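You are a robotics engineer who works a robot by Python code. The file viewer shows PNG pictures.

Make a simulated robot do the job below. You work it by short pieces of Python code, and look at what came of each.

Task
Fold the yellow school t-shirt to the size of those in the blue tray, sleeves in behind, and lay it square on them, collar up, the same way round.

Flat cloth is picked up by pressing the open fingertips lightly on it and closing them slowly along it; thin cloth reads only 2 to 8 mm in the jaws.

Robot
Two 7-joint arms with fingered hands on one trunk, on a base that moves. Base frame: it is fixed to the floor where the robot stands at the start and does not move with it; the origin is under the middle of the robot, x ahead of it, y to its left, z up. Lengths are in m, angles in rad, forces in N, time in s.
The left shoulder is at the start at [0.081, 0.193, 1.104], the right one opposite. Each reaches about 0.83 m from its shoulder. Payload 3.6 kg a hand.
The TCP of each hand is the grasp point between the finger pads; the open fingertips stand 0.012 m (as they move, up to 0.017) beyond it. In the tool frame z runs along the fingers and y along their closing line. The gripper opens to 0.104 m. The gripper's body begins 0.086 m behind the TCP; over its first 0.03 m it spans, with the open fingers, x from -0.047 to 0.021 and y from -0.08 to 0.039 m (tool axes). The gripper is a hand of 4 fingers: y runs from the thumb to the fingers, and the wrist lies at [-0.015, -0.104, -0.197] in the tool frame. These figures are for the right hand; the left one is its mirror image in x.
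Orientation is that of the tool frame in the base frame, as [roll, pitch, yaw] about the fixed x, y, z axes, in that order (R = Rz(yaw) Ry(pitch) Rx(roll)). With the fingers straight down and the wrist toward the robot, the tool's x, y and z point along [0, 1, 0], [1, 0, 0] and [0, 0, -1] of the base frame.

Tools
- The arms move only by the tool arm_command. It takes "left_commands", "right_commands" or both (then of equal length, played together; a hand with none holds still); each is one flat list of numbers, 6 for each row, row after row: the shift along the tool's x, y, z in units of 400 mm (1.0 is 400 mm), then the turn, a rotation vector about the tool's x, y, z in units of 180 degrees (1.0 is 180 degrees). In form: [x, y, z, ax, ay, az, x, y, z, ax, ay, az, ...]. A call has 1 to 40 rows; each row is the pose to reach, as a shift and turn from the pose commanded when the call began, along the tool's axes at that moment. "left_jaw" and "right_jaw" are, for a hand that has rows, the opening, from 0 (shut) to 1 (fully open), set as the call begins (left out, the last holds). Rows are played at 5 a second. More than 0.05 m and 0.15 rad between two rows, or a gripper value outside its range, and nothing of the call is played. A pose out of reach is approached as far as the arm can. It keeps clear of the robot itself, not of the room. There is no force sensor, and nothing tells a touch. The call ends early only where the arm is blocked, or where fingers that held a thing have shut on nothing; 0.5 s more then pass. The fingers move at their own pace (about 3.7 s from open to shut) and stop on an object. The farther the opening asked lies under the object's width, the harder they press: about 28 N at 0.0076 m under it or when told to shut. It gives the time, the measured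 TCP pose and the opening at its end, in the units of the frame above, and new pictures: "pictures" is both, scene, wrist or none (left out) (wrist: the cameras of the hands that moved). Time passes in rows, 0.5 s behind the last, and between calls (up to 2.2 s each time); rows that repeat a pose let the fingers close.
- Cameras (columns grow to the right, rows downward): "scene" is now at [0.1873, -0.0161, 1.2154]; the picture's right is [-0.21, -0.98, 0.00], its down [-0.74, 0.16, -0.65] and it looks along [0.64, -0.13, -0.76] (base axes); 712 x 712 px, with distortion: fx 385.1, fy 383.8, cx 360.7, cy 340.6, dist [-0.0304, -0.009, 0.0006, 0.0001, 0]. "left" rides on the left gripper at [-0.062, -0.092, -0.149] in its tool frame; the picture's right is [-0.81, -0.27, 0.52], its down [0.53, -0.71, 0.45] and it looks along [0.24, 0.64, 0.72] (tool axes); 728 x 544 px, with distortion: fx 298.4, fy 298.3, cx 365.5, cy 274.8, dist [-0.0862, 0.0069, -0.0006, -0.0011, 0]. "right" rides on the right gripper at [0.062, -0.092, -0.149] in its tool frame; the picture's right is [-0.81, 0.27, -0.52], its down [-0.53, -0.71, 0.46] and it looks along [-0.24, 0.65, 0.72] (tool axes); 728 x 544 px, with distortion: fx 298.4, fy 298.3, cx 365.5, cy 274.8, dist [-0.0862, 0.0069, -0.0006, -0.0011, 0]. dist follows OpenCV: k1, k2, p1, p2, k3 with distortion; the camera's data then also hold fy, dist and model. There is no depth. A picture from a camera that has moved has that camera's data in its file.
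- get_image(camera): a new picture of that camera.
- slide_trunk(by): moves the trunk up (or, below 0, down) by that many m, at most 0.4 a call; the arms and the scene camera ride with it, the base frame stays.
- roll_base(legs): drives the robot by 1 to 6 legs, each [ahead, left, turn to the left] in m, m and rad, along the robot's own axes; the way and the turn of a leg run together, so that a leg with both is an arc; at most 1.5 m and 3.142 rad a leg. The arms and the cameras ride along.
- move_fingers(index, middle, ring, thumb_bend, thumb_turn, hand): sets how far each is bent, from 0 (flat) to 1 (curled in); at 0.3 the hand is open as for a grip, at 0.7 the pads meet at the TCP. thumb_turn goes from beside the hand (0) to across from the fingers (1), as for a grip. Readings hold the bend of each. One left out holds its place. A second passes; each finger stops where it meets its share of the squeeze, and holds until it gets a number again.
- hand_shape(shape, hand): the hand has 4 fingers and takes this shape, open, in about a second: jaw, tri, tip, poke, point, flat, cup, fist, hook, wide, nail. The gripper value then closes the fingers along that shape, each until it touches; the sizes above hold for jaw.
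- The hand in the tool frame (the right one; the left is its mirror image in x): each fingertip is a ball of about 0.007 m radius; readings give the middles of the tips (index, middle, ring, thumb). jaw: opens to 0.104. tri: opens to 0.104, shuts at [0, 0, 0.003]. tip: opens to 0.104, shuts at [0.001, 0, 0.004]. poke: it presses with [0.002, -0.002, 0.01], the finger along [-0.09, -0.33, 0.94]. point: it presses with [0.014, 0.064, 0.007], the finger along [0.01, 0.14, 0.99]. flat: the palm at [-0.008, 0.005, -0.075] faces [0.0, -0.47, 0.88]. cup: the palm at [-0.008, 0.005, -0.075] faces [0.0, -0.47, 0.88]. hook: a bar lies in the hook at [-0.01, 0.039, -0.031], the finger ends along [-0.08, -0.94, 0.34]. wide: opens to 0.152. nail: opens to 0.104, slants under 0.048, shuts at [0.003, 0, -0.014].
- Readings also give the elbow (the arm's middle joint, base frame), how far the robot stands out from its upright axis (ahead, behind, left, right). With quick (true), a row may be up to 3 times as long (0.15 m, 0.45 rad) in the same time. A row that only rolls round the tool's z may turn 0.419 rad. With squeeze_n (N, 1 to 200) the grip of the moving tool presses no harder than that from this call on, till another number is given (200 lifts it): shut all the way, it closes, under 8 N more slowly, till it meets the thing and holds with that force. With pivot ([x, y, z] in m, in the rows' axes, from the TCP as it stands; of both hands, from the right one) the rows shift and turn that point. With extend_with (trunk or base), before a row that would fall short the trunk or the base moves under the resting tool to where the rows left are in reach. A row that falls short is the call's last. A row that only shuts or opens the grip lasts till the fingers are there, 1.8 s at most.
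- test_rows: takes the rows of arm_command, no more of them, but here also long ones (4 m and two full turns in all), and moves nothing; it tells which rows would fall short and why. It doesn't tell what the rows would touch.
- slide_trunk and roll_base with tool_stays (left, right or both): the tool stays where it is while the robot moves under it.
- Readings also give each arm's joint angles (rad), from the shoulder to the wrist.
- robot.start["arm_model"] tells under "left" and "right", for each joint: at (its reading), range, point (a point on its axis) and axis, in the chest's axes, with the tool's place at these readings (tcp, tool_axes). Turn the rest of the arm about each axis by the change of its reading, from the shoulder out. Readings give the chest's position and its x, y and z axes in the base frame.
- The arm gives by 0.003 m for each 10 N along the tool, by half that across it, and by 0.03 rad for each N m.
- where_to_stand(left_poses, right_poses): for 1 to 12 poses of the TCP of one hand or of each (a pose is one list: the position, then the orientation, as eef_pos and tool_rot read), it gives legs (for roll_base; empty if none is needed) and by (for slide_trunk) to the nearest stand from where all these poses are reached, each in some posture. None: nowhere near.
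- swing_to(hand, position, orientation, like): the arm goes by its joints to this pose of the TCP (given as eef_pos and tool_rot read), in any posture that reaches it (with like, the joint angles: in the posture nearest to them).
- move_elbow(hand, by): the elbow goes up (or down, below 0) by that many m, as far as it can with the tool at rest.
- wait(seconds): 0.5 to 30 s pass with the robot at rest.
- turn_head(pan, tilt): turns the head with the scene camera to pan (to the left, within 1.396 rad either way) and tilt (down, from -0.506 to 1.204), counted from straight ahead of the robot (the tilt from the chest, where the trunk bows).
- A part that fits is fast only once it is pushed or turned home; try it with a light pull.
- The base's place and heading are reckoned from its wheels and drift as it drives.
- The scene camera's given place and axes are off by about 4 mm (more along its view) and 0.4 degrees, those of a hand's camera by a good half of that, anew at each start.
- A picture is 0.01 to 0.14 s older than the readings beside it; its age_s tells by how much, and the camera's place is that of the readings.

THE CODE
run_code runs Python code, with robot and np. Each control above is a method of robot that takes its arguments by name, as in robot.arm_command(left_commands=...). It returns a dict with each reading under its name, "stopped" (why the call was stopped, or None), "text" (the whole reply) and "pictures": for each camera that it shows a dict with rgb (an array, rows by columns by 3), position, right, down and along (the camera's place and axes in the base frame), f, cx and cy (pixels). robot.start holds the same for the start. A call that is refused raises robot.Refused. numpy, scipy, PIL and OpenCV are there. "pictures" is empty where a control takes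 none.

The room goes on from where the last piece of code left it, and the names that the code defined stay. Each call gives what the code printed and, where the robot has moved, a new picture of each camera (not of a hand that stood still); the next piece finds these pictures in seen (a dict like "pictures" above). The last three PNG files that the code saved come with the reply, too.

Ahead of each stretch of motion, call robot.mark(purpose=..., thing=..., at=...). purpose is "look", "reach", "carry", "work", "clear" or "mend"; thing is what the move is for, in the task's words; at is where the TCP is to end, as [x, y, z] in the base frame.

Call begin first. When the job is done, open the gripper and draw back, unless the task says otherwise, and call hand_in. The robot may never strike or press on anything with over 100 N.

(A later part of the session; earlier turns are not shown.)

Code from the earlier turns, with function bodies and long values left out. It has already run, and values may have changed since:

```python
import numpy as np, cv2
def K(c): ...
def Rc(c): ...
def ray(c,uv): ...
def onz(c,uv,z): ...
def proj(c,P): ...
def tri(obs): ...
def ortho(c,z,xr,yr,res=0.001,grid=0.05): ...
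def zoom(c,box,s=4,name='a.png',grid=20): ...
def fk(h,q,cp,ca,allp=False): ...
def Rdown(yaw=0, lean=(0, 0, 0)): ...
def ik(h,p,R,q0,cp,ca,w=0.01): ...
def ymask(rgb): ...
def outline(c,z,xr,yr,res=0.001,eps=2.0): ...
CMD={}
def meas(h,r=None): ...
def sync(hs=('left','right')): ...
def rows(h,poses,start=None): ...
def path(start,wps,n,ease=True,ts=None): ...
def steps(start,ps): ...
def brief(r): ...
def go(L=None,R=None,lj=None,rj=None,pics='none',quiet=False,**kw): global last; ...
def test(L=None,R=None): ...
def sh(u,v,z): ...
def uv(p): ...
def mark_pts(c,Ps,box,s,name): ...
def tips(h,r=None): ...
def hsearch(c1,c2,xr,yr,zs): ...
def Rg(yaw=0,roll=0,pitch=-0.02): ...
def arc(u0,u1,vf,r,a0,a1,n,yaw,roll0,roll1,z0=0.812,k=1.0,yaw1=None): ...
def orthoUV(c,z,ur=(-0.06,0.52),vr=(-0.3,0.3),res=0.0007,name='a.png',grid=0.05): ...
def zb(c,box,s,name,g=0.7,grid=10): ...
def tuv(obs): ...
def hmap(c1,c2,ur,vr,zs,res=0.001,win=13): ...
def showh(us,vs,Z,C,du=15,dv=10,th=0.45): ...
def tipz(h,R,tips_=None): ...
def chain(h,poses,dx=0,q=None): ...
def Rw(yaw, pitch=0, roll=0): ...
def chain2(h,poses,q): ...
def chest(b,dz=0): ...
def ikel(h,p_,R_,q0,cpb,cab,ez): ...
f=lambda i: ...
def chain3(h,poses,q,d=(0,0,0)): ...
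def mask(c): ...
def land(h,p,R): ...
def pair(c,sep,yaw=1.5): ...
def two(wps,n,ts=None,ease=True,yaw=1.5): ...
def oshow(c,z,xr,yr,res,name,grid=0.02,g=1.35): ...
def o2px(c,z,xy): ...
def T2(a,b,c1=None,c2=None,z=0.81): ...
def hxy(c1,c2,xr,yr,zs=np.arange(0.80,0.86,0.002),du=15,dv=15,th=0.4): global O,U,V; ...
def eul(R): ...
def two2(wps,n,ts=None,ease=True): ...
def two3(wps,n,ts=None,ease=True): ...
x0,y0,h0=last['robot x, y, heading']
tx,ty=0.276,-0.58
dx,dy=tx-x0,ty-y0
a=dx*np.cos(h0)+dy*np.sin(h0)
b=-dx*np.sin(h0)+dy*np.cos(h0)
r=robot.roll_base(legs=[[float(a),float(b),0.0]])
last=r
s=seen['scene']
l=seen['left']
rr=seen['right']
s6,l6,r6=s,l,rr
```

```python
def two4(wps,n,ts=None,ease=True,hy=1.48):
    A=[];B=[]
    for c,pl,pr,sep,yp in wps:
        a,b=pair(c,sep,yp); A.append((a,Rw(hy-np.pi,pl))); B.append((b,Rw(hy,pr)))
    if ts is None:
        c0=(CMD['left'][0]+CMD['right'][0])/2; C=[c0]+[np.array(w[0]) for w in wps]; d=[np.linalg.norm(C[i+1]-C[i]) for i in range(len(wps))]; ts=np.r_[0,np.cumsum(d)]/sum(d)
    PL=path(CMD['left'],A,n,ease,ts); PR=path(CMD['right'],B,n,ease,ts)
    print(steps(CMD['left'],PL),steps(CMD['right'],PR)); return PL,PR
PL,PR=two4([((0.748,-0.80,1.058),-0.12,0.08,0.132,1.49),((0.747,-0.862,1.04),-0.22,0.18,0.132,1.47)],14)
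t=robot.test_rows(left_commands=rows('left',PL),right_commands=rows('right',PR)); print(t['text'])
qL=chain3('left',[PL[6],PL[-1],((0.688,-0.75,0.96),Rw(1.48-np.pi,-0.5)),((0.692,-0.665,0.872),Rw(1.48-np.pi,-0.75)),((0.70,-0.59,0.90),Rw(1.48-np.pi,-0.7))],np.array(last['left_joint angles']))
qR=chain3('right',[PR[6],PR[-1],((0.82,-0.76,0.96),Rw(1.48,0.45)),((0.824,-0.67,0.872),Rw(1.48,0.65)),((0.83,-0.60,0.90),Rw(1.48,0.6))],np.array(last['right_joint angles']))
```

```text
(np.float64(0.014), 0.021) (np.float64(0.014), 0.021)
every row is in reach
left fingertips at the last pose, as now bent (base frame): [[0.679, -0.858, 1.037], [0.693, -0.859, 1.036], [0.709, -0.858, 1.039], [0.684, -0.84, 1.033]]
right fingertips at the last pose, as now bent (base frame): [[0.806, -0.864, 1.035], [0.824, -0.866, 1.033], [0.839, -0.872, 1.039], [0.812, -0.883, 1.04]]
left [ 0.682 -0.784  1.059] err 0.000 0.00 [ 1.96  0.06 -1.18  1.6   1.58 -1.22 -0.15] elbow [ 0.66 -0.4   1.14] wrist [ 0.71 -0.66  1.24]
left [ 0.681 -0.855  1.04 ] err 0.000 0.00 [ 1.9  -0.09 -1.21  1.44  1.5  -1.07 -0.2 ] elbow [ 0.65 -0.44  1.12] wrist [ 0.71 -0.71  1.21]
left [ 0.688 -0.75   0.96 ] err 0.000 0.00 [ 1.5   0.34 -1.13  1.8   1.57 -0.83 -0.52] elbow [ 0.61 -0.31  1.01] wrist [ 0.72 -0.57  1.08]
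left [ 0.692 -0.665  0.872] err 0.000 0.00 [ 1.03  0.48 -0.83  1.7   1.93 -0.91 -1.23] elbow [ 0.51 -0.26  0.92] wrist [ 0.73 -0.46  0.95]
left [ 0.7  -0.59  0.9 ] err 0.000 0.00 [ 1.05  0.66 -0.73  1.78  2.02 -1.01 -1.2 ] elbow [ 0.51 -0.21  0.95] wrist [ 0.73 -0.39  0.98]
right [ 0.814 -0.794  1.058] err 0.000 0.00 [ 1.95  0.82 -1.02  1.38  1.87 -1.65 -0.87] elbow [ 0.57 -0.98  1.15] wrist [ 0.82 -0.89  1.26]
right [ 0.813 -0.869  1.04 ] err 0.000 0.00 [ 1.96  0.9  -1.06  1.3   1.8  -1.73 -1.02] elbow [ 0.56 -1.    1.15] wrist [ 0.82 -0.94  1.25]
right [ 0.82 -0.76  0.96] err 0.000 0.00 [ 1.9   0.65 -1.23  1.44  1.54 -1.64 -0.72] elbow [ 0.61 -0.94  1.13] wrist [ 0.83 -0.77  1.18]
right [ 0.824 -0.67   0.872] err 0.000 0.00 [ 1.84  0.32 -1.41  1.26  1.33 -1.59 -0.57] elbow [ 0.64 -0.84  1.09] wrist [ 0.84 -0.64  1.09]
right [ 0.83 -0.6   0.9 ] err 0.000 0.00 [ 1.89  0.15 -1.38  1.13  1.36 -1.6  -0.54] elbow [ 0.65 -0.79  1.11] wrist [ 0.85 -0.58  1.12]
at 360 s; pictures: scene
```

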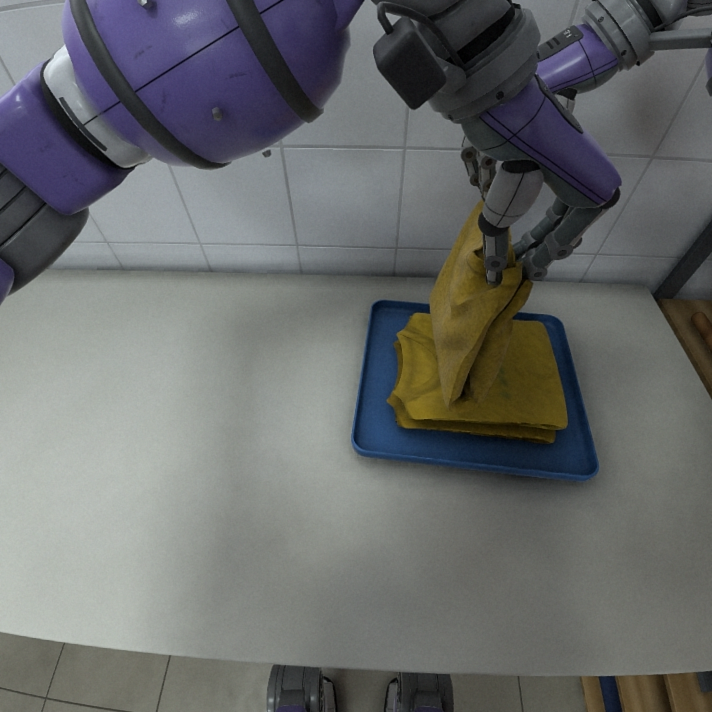

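```python
robot.mark(purpose='carry',thing='folded yellow t-shirt onto the stack in the blue tray',at=[0.824,-0.67,0.872])
r=go(PL,PR,pics='both')
print(r['right_elbow'],r['left_elbow'],r['stands out'])
l=r['pictures']['left']; rr=r['pictures']['right']; s=r['pictures']['scene']
zb(s,(470,200,712,460),4,'c.png'); zb(rr,(20,130,400,460),3,'b.png',g=0.6); zb(l,(200,270,600,544),3,'a.png',g=0.6)
```

```text
t 363.5 stopped None
left [ 0.6813 -0.8554  1.0394] err [-0.     -0.     -0.0006] rerr [ 0.001 -0.004 -0.002] w 0.0 q [1.988, -0.066, -1.309, 1.442, 1.606, -0.972, -0.202]
    tips [[-0.0027, 0.0037, 0.0042], [0.0117, 0.0022, 0.0042], [0.0272, 0.001, 0.0015], [0.0014, -0.0157, 0.0042]]
right [ 0.8126 -0.8685  1.0395] err [-0.0001  0.0001 -0.0005] rerr [0.003 0.002 0.   ] w 0.0 q [1.957, 0.895, -1.056, 1.3, 1.806, -1.735, -1.023]
    tips [[0.0072, 0.0038, 0.0038], [-0.0113, 0.0029, 0.0065], [-0.0277, -0.0011, 0.0009], [-0.0005, -0.0139, 0.0026]]
chest [0.3304, -0.5765, 1.1693]
[0.558, -0.999, 1.149] [0.658, -0.4359, 1.141] [0.6, 0.26, 0.26, 0.49]
at 364 s; pictures: scene, right, left, c.png, b.png, a.png
```

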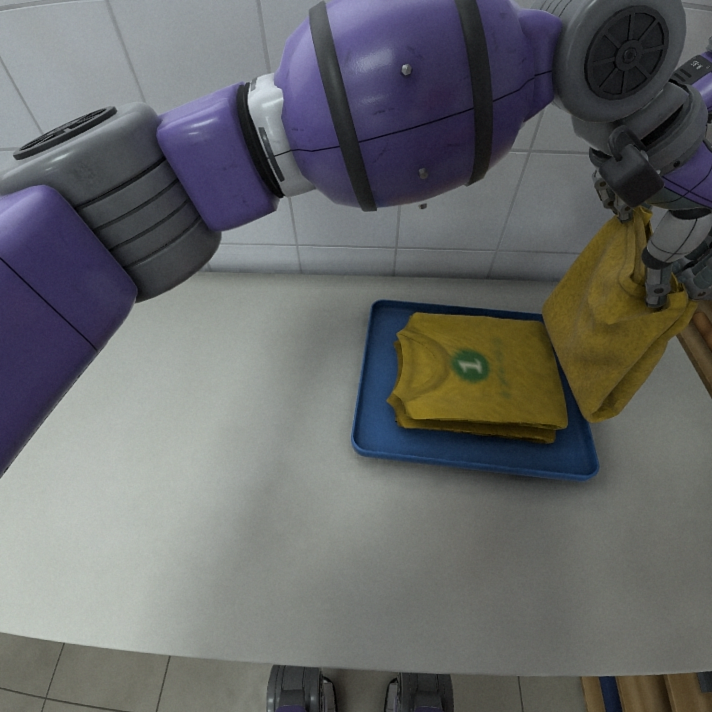

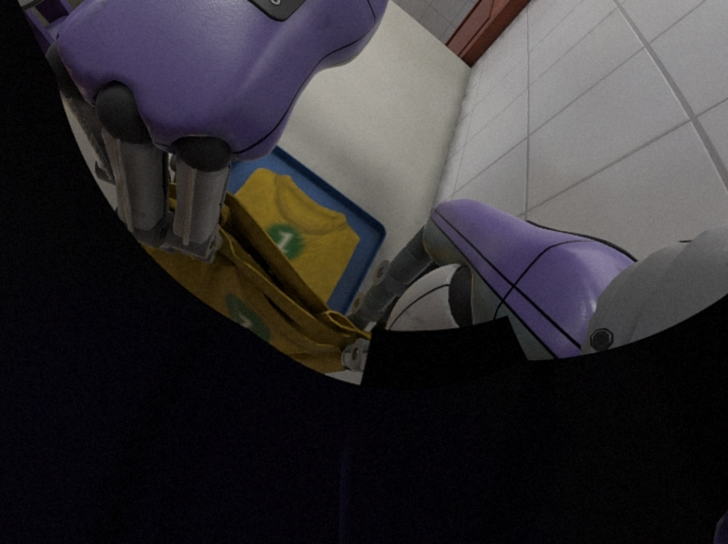

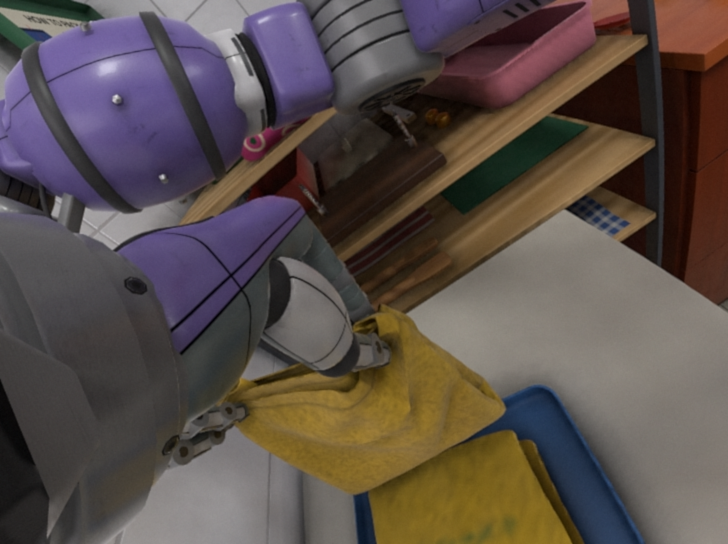

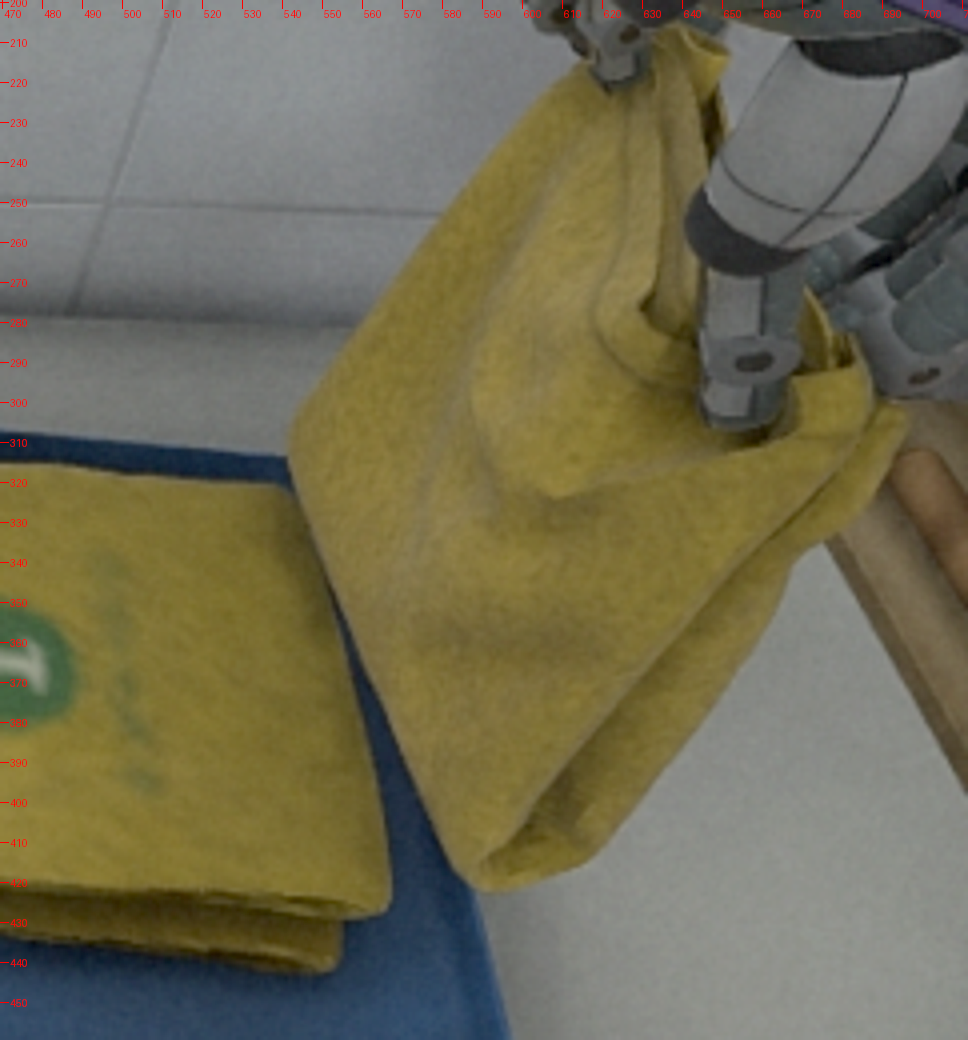

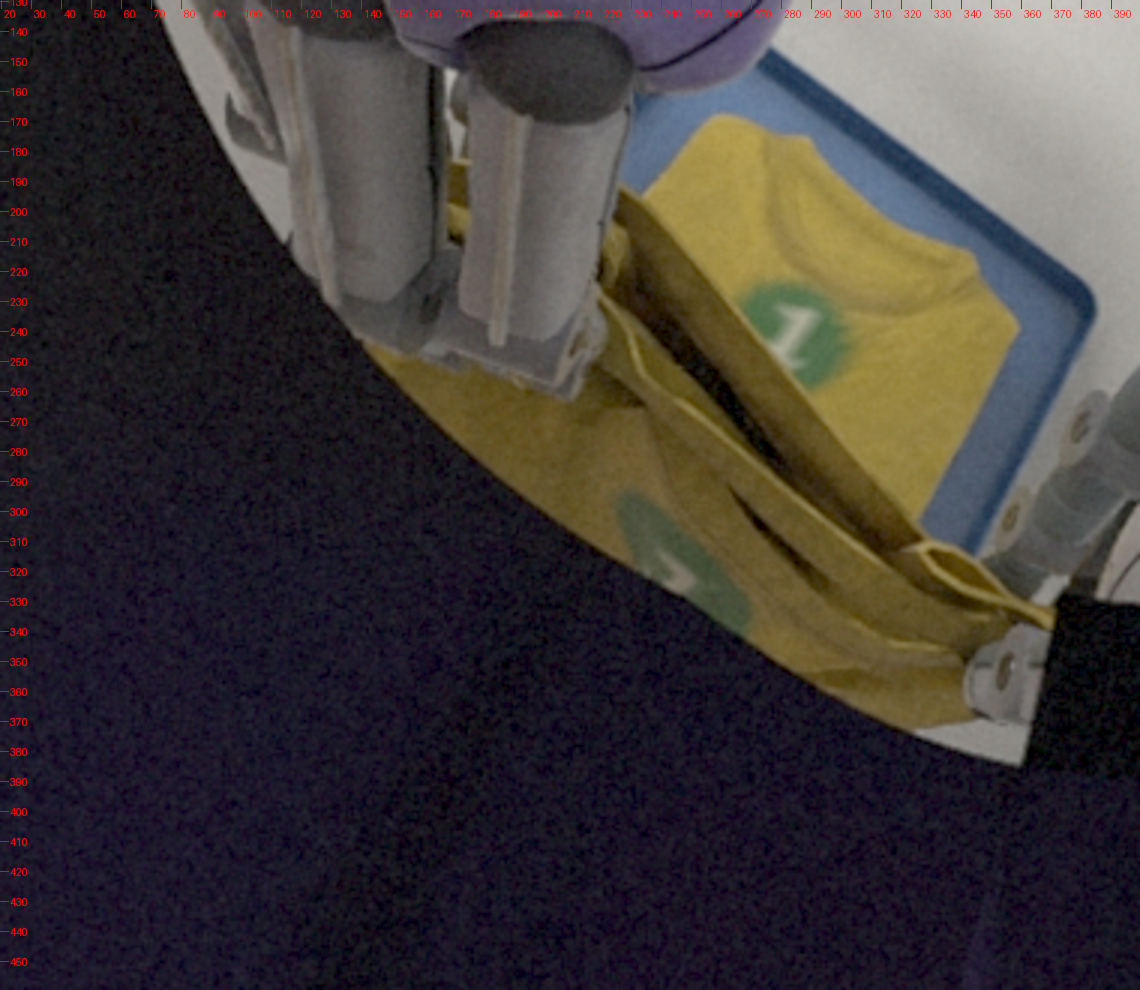

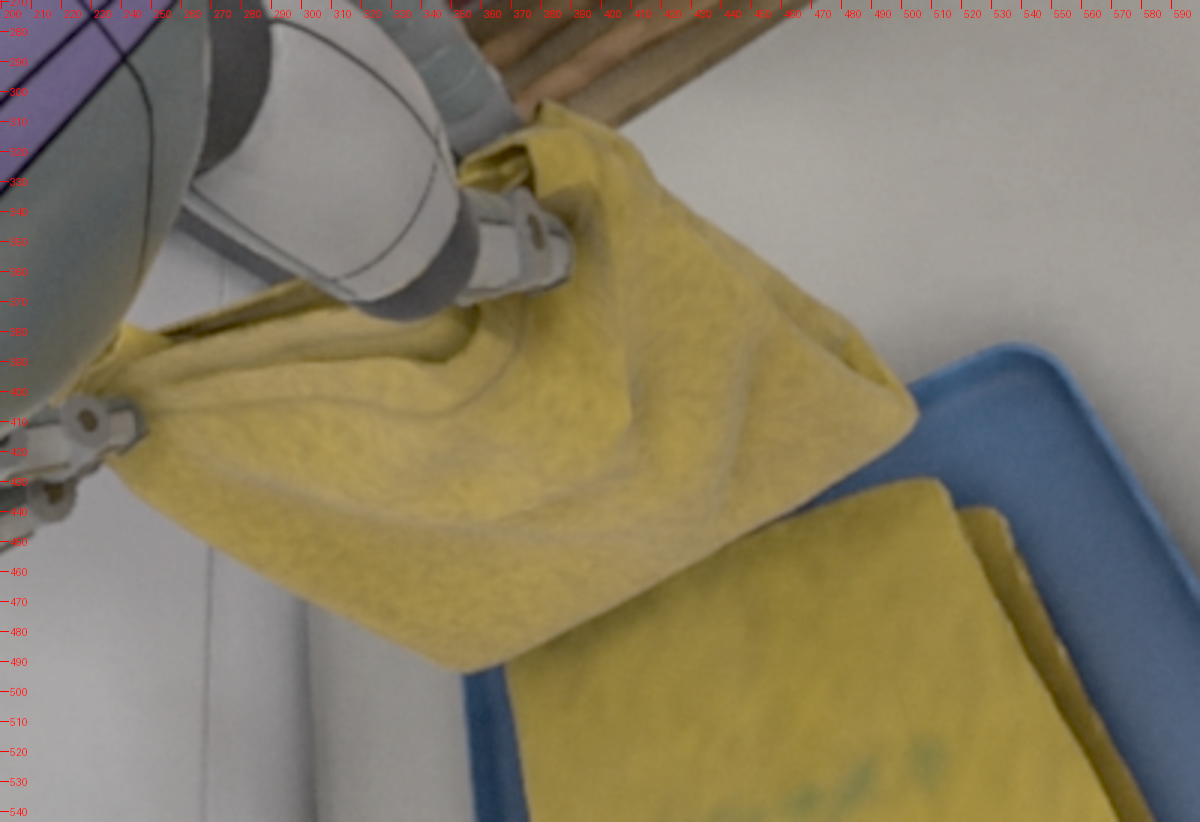

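```python
print('near +y',tri([(s,(587,419)),(l,(506,408))]))
print('far +y',tri([(s,(542,308)),(l,(354,493))]))
print('near -y',[onz(s,(618,415),z).round(3) for z in (0.87,0.877,0.885)])
print('stack near fold',tri([(s,(566,426)),(l,(511,430))]))
s7=s
oshow(s,0.842,(0.6,0.93),(-0.92,-0.55),0.0004,'o.png',grid=0.02)
```

```text
near +y (array([ 0.6469, -0.8416,  0.8718]), [0.0015, 0.0015])
far +y (array([ 0.8266, -0.8448,  0.8665]), [0.001, 0.001])
near -y [array([ 0.653, -0.88 ,  0.87 ]), array([ 0.649, -0.875,  0.877]), array([ 0.645, -0.869,  0.885])]
stack near fold (array([ 0.6564, -0.8358,  0.8344]), [0.0014, 0.0014])
at 364 s; pictures: o.png
```

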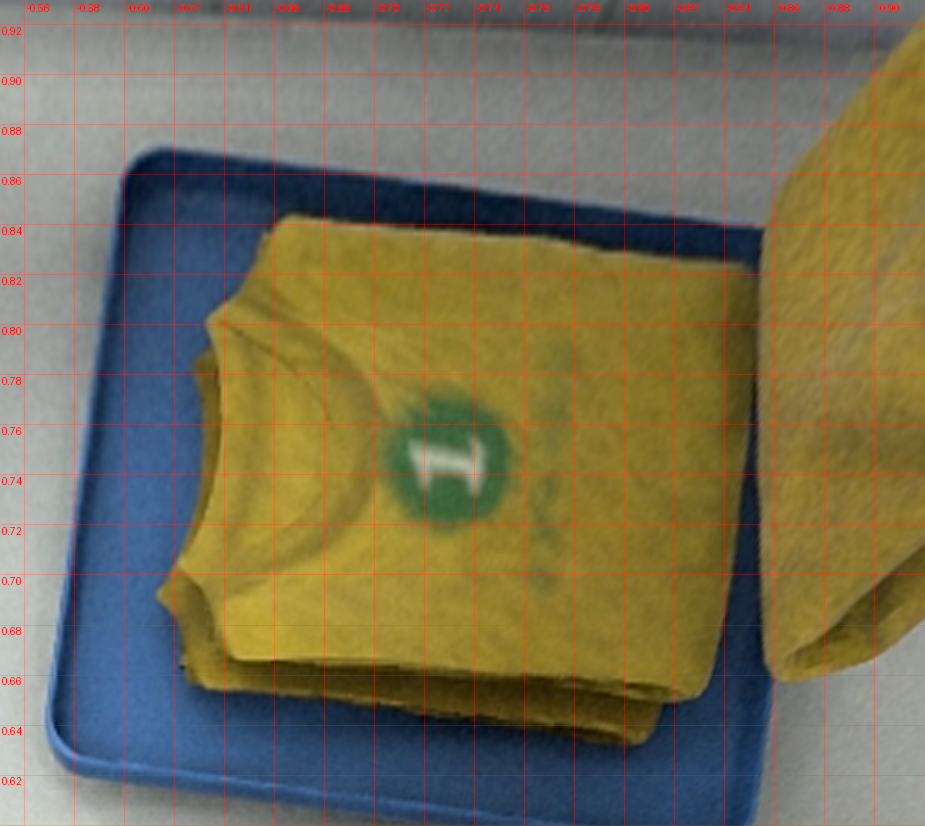

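```python
wps=[((0.750,-0.855,1.014),-0.24,0.15,0.132,1.41),((0.751,-0.835,1.006),-0.27,0.17,0.132,1.42),((0.753,-0.790,0.998),-0.34,0.22,0.132,1.45),((0.755,-0.744,0.974),-0.43,0.3,0.132,1.48),((0.757,-0.705,0.936),-0.52,0.38,0.132,1.50),((0.758,-0.687,0.905),-0.57,0.44,0.132,1.515)]
PL,PR=two4(wps,22,ts=[0,0.17,0.28,0.46,0.65,0.85,1])
t=robot.test_rows(left_commands=rows('left',PL),right_commands=rows('right',PR)); print(t['text'])
if 'every row is in reach' in t['text']:
    r=go(PL,PR,pics='both')
    print(r['right_elbow'],r['left_elbow'])
    l=r['pictures']['left']; rr=r['pictures']['right']; s=r['pictures']['scene']
    zb(s,(370,270,600,460),5,'c.png'); zb(rr,(0,150,400,544),3,'b.png',g=0.6); zb(l,(200,200,560,480),3,'a.png',g=0.6)
```

```text
(np.float64(0.016), 0.028) (np.float64(0.017), 0.025)
every row is in reach
left fingertips at the last pose, as now bent (base frame): [[0.69, -0.688, 0.904], [0.704, -0.688, 0.902], [0.72, -0.687, 0.905], [0.694, -0.672, 0.893]]
right fingertips at the last pose, as now bent (base frame): [[0.817, -0.688, 0.9], [0.835, -0.691, 0.898], [0.851, -0.694, 0.905], [0.824, -0.704, 0.908]]
t 369.1 stopped None
left [ 0.6924 -0.683   0.9052] err [0.0003 0.0003 0.0002] rerr [ 0.001 -0.     0.004] w 0.0 q [1.4, 0.562, -1.18, 1.817, 1.854, -0.712, -0.894]
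    tips [[-0.0096, 0.0022, 0.0041], [0.0117, 0.0022, 0.0042], [0.0285, 0.0003, 0.0005], [-0.002, -0.0155, 0.0046]]
right [ 0.8246 -0.6902  0.9048] err [ 0.0007  0.0005 -0.0002] rerr [-0.004 -0.003 -0.006] w 0.0 q [1.831, 0.497, -1.288, 1.395, 1.449, -1.525, -0.63]
    tips [[0.004, 0.0029, 0.0042], [-0.012, 0.0029, 0.0043], [-0.0277, -0.0011, 0.0009], [-0.0025, -0.0139, 0.0041]]
chest [0.3303, -0.5762, 1.1701]
[0.626, -0.896, 1.1] [0.576, -0.243, 0.996]
at 369 s; pictures: scene, right, left, c.png, b.png, a.png
```

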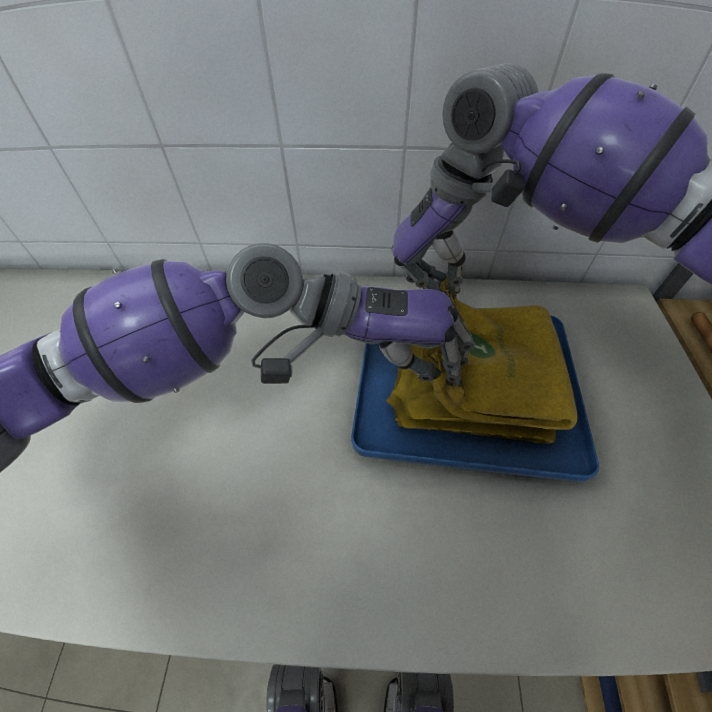

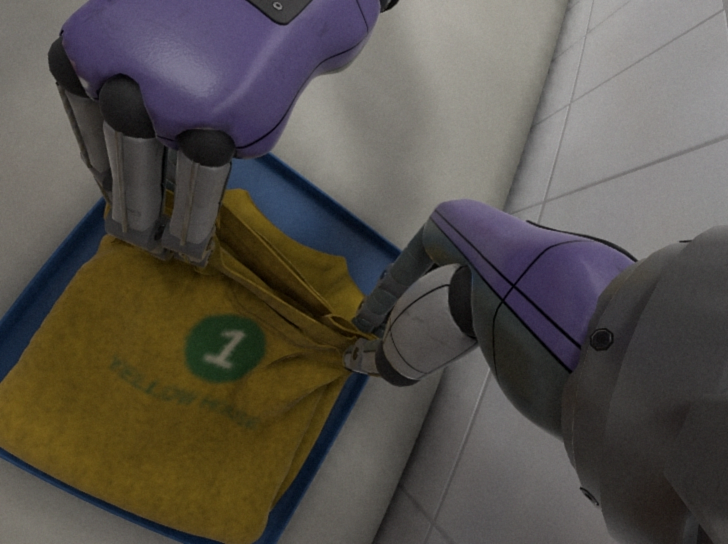

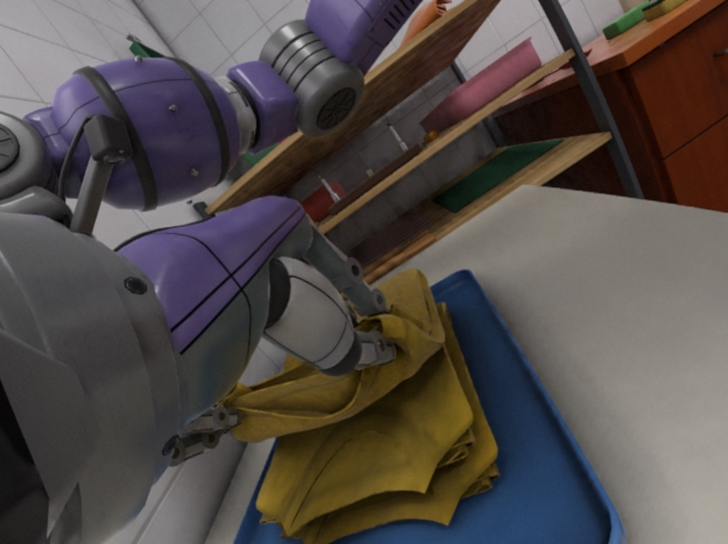

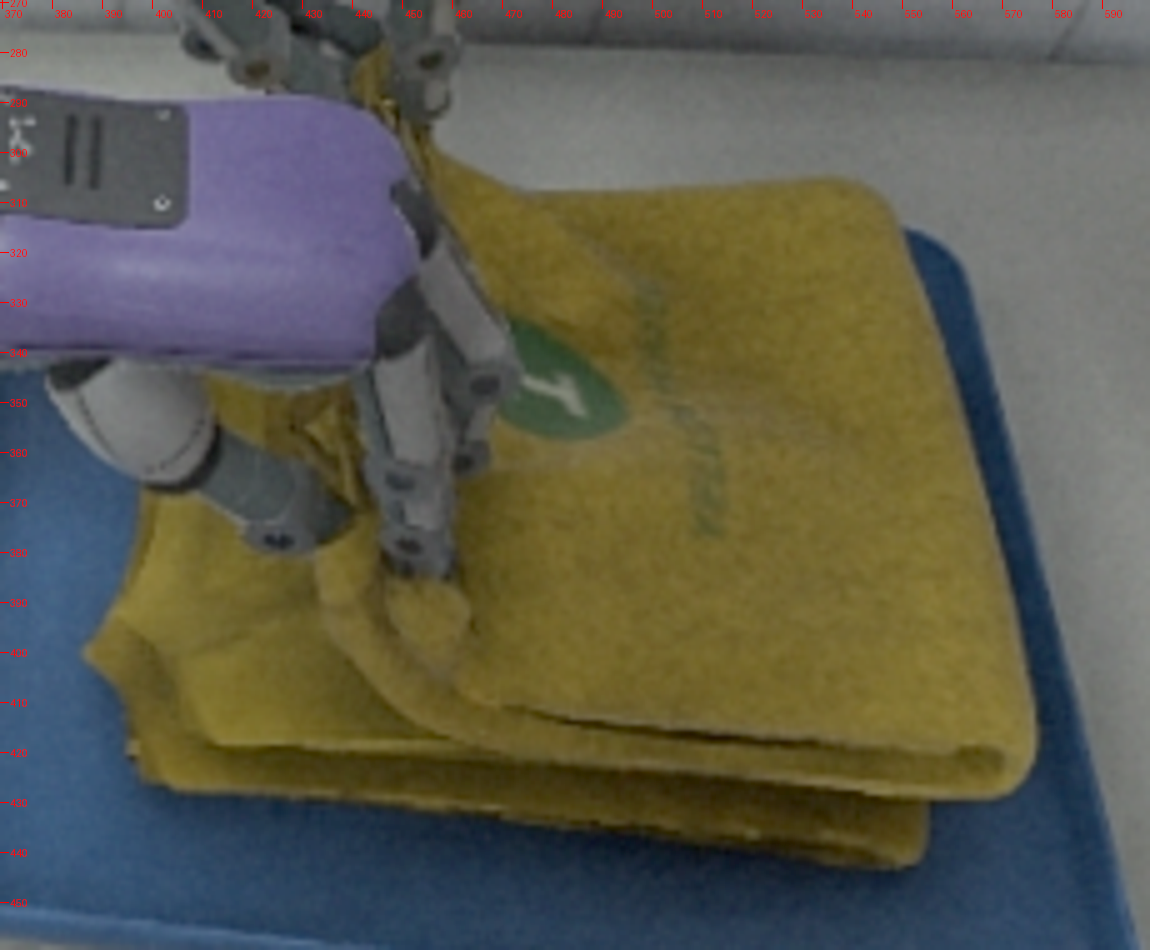

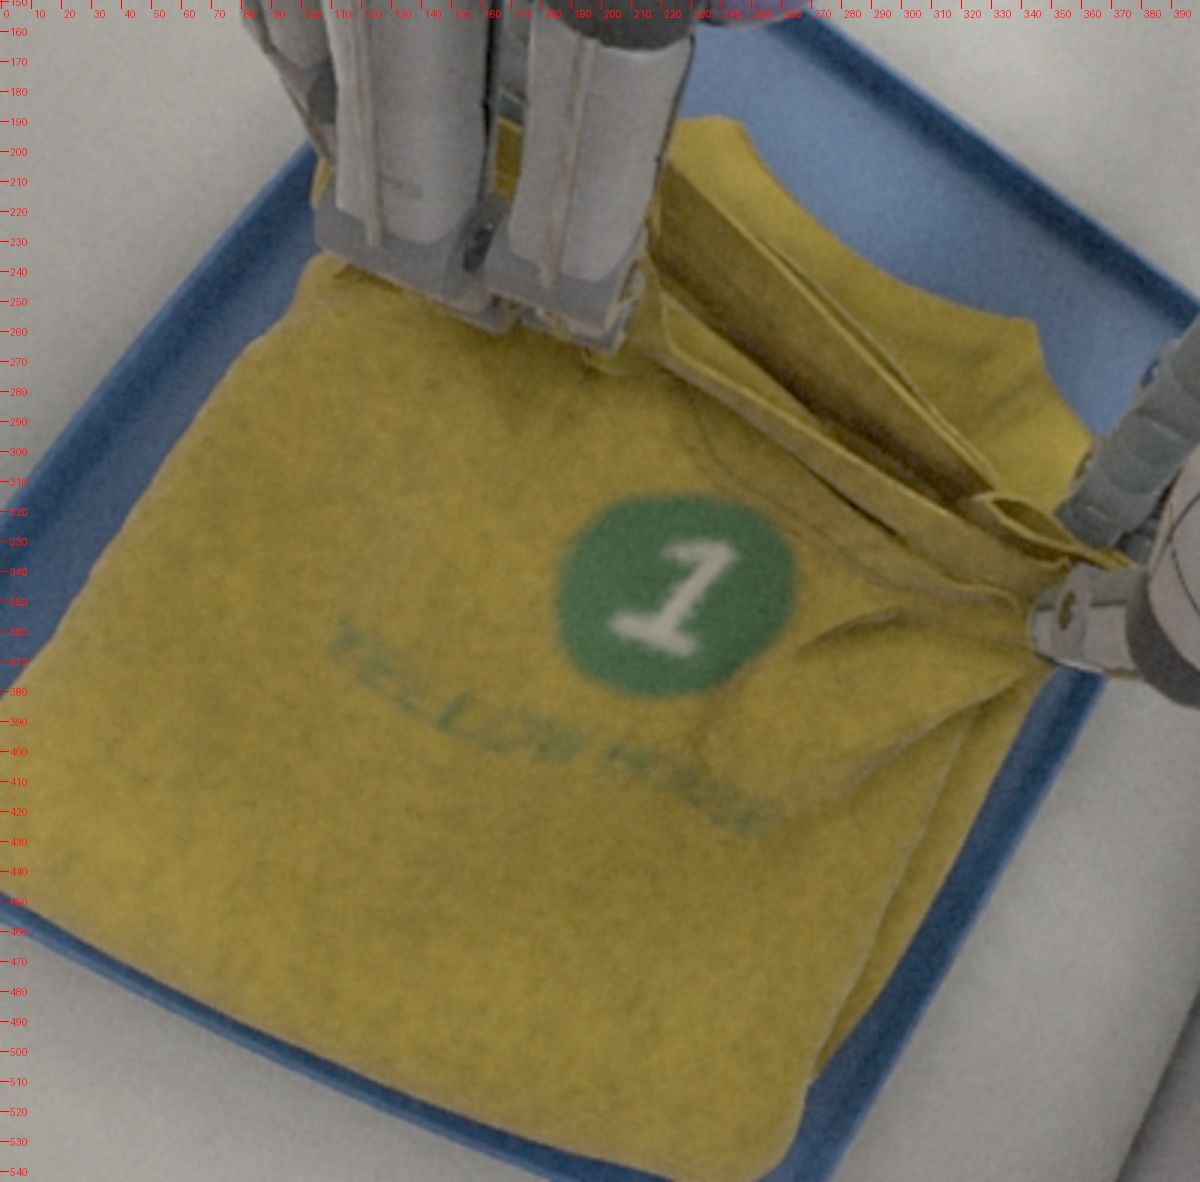

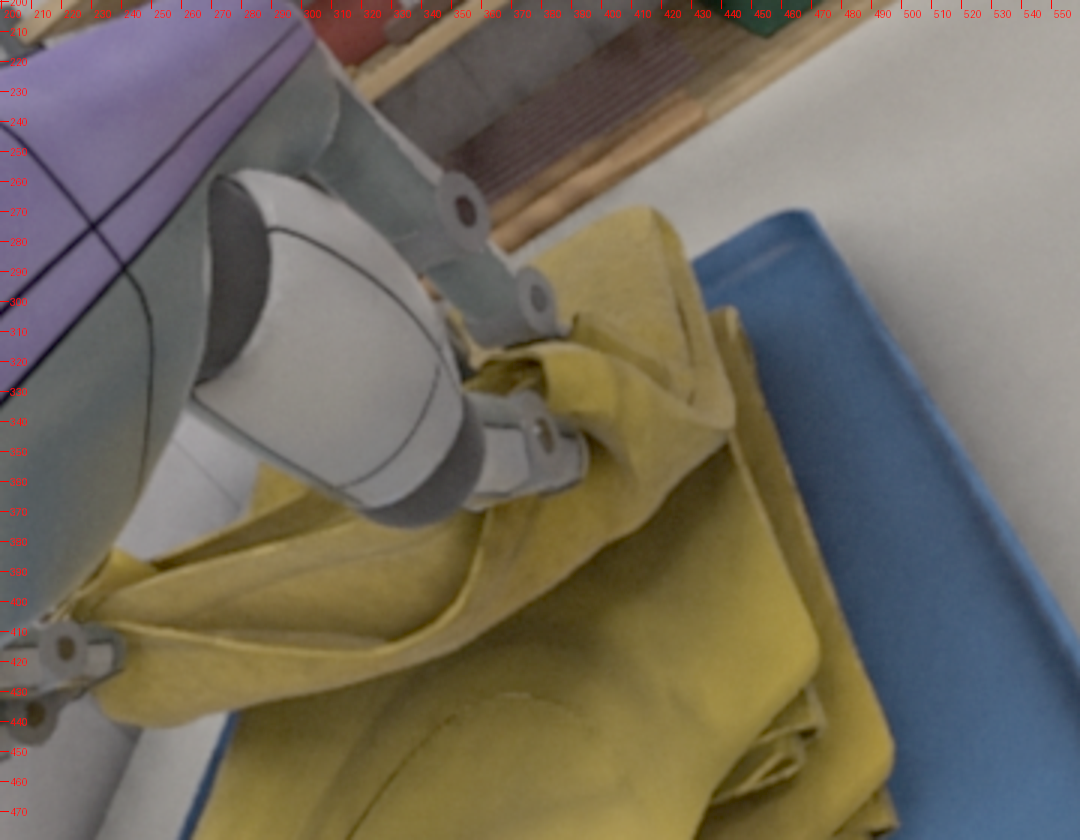

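```python
print('near fold',tri([(s,(575,420)),(l,(419,271))]))
print('far fold',tri([(s,(545,308)),(rr,(257,537))]))
print('badge',tri([(s,(480,347)),(rr,(224,349))]))
print('stack badge',tri([(s7,(470,366)),(r6,(197,389))]))
print('stack near neck now',tri([(s,(393,392)),(l,(424,492))]))
oshow(s,0.868,(0.6,0.93),(-0.92,-0.55),0.0004,'o.png',grid=0.02)
oshow(rr,0.868,(0.6,0.93),(-0.92,-0.55),0.0004,'o2.png',grid=0.02,g=1.7)
hxy(s,rr,(0.64,0.85),(-0.87,-0.70),zs=np.arange(0.83,0.91,0.002),du=15,dv=15)
```

```text
near fold (array([ 0.6492, -0.8298,  0.8649]), [0.0008, 0.0008])
far fold (array([ 0.8294, -0.8473,  0.8635]), [0.0031, 0.0031])
badge (array([ 0.7557, -0.7366,  0.8695]), [0.0015, 0.0015])
stack badge (array([ 0.7467, -0.7309,  0.837 ]), [0.0006, 0.0006])
stack near neck now (array([ 0.7055, -0.6221,  0.8415]), [0.0005, 0.0005])
      -705 -720 -735 -750 -765 -780 -795 -810 -825 -840 -855 -870
  845    .    .    .    .   58    .    .    .   52   54   30   34
  830    .    .   70    .   60   62    .    .    .   58    .   38
  815    .    .   74   78    .   38    .  106    .   56   44   40
  800  104    .   60   76   68   64   66   72   76   66   50   42
  785   30  110    .   72   70   58   62   70   74   62   52   46
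  770   36   44   66   64   62   60   60   64   72   62   52   44
  755  104   46   68   66   64   64    .   66   72   64   50   48
  740  106   78    .   72   70   72   70   68   72   60   52   46
  725   42    .   76   76   78   76   72   70   72   62   52   44
  710  100    .   86   82   78   76   72   74   74   64   54   42
  695   86   86    .   78   76   76   74   74   74   64   54   40
  680  106    .    .   78   78    .   76    .   74   62   52   38
  665   58   68   68   68   66   66   66   62    .    .    .   34
  650   42   56   56   56   54   54   52   52   46   46    .    .
at 369 s; pictures: o.png, o2.png
```

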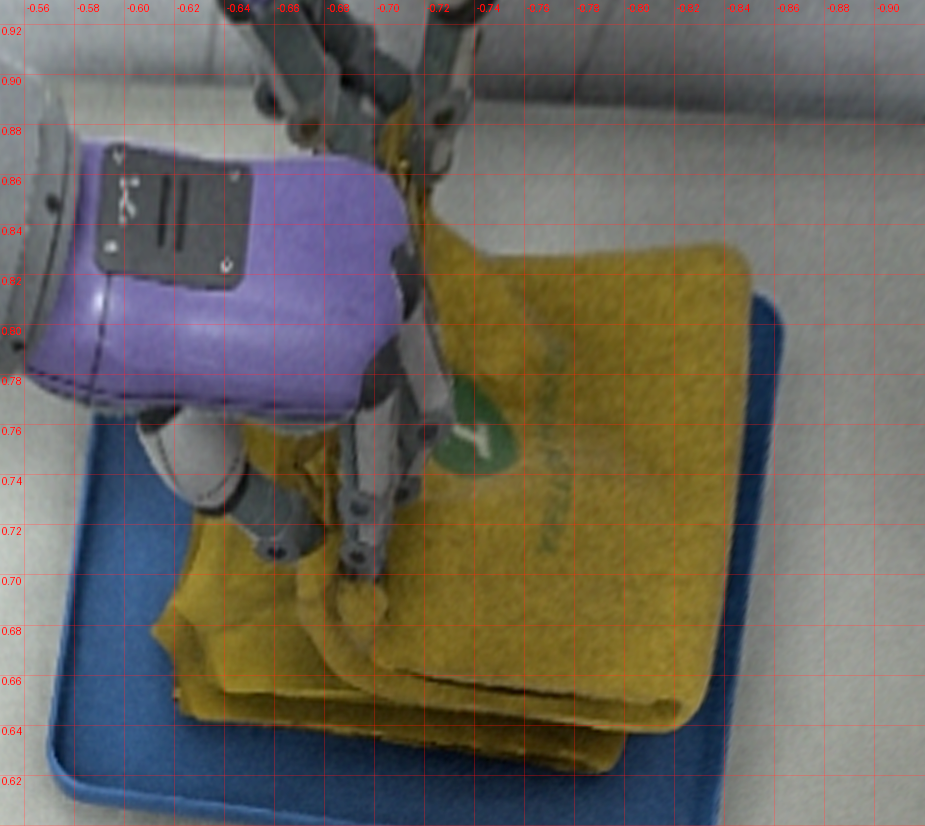

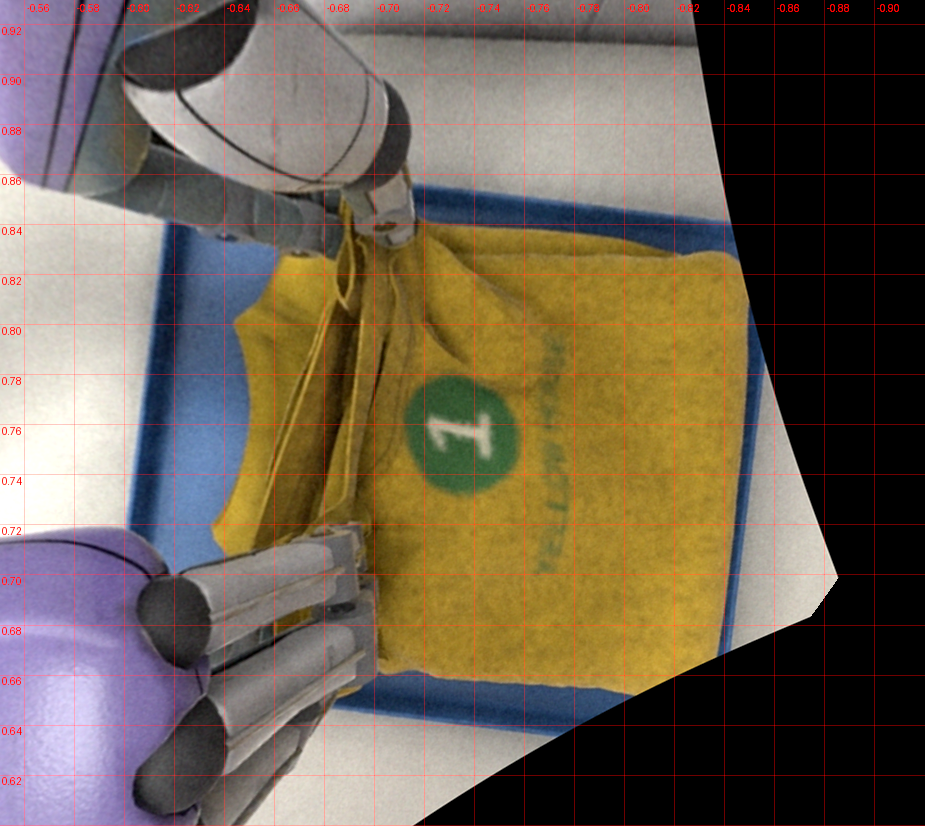

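```python
eL=np.array([0.690,-0.659,0.874]); eR=np.array([0.823,-0.667,0.870])
robot.mark(purpose='carry',thing='folded yellow t-shirt onto the stack in the blue tray',at=list(eR))
PL=path(CMD['left'],[((0.691,-0.668,0.887),Rw(1.48-np.pi,-0.62)),(eL,Rw(1.48-np.pi,-0.66))],6)
PR=path(CMD['right'],[((0.8235,-0.676,0.885),Rw(1.48,0.5)),(eR,Rw(1.48,0.55))],6)
t=robot.test_rows(left_commands=rows('left',PL),right_commands=rows('right',PR)); print(t['text'])
if 'every row is in reach' in t['text']:
    r=go(PL,PR,pics='both')
    print(r['right_elbow'],r['left_elbow'])
    l=r['pictures']['left']; rr=r['pictures']['right']; s=r['pictures']['scene']
    zb(s,(370,270,600,460),5,'c.png'); zb(rr,(0,150,400,544),3,'b.png',g=0.6); zb(l,(200,200,560,480),3,'a.png',g=0.6)
```

```text
every row is in reach
left fingertips at the last pose, as now bent (base frame): [[0.68, -0.662, 0.872], [0.702, -0.664, 0.871], [0.718, -0.661, 0.874], [0.689, -0.649, 0.862]]
right fingertips at the last pose, as now bent (base frame): [[0.819, -0.666, 0.865], [0.835, -0.668, 0.864], [0.85, -0.67, 0.87], [0.824, -0.681, 0.874]]
t 370.7 stopped None
left [ 0.6903 -0.6589  0.8751] err [0.0003 0.0001 0.0011] rerr [-0.005 -0.003  0.004] w 0.0 q [1.234, 0.602, -1.087, 1.759, 2.023, -0.74, -1.19]
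    tips [[-0.0096, 0.0022, 0.0041], [0.0117, 0.0022, 0.0042], [0.0285, 0.0003, 0.0005], [-0.002, -0.0155, 0.0046]]
right [ 0.823  -0.6669  0.8708] err [0.     0.0001 0.0008] rerr [-0.002 -0.003 -0.005] w 0.0 q [1.81, 0.379, -1.365, 1.314, 1.358, -1.531, -0.581]
    tips [[0.004, 0.0029, 0.0042], [-0.012, 0.0029, 0.0043], [-0.0277, -0.0011, 0.0009], [-0.0018, -0.0129, 0.0037]]
chest [0.33, -0.5761, 1.1708]
[0.636, -0.861, 1.089] [0.543, -0.23, 0.968]
at 371 s; pictures: scene, right, left, c.png, b.png, a.png
```

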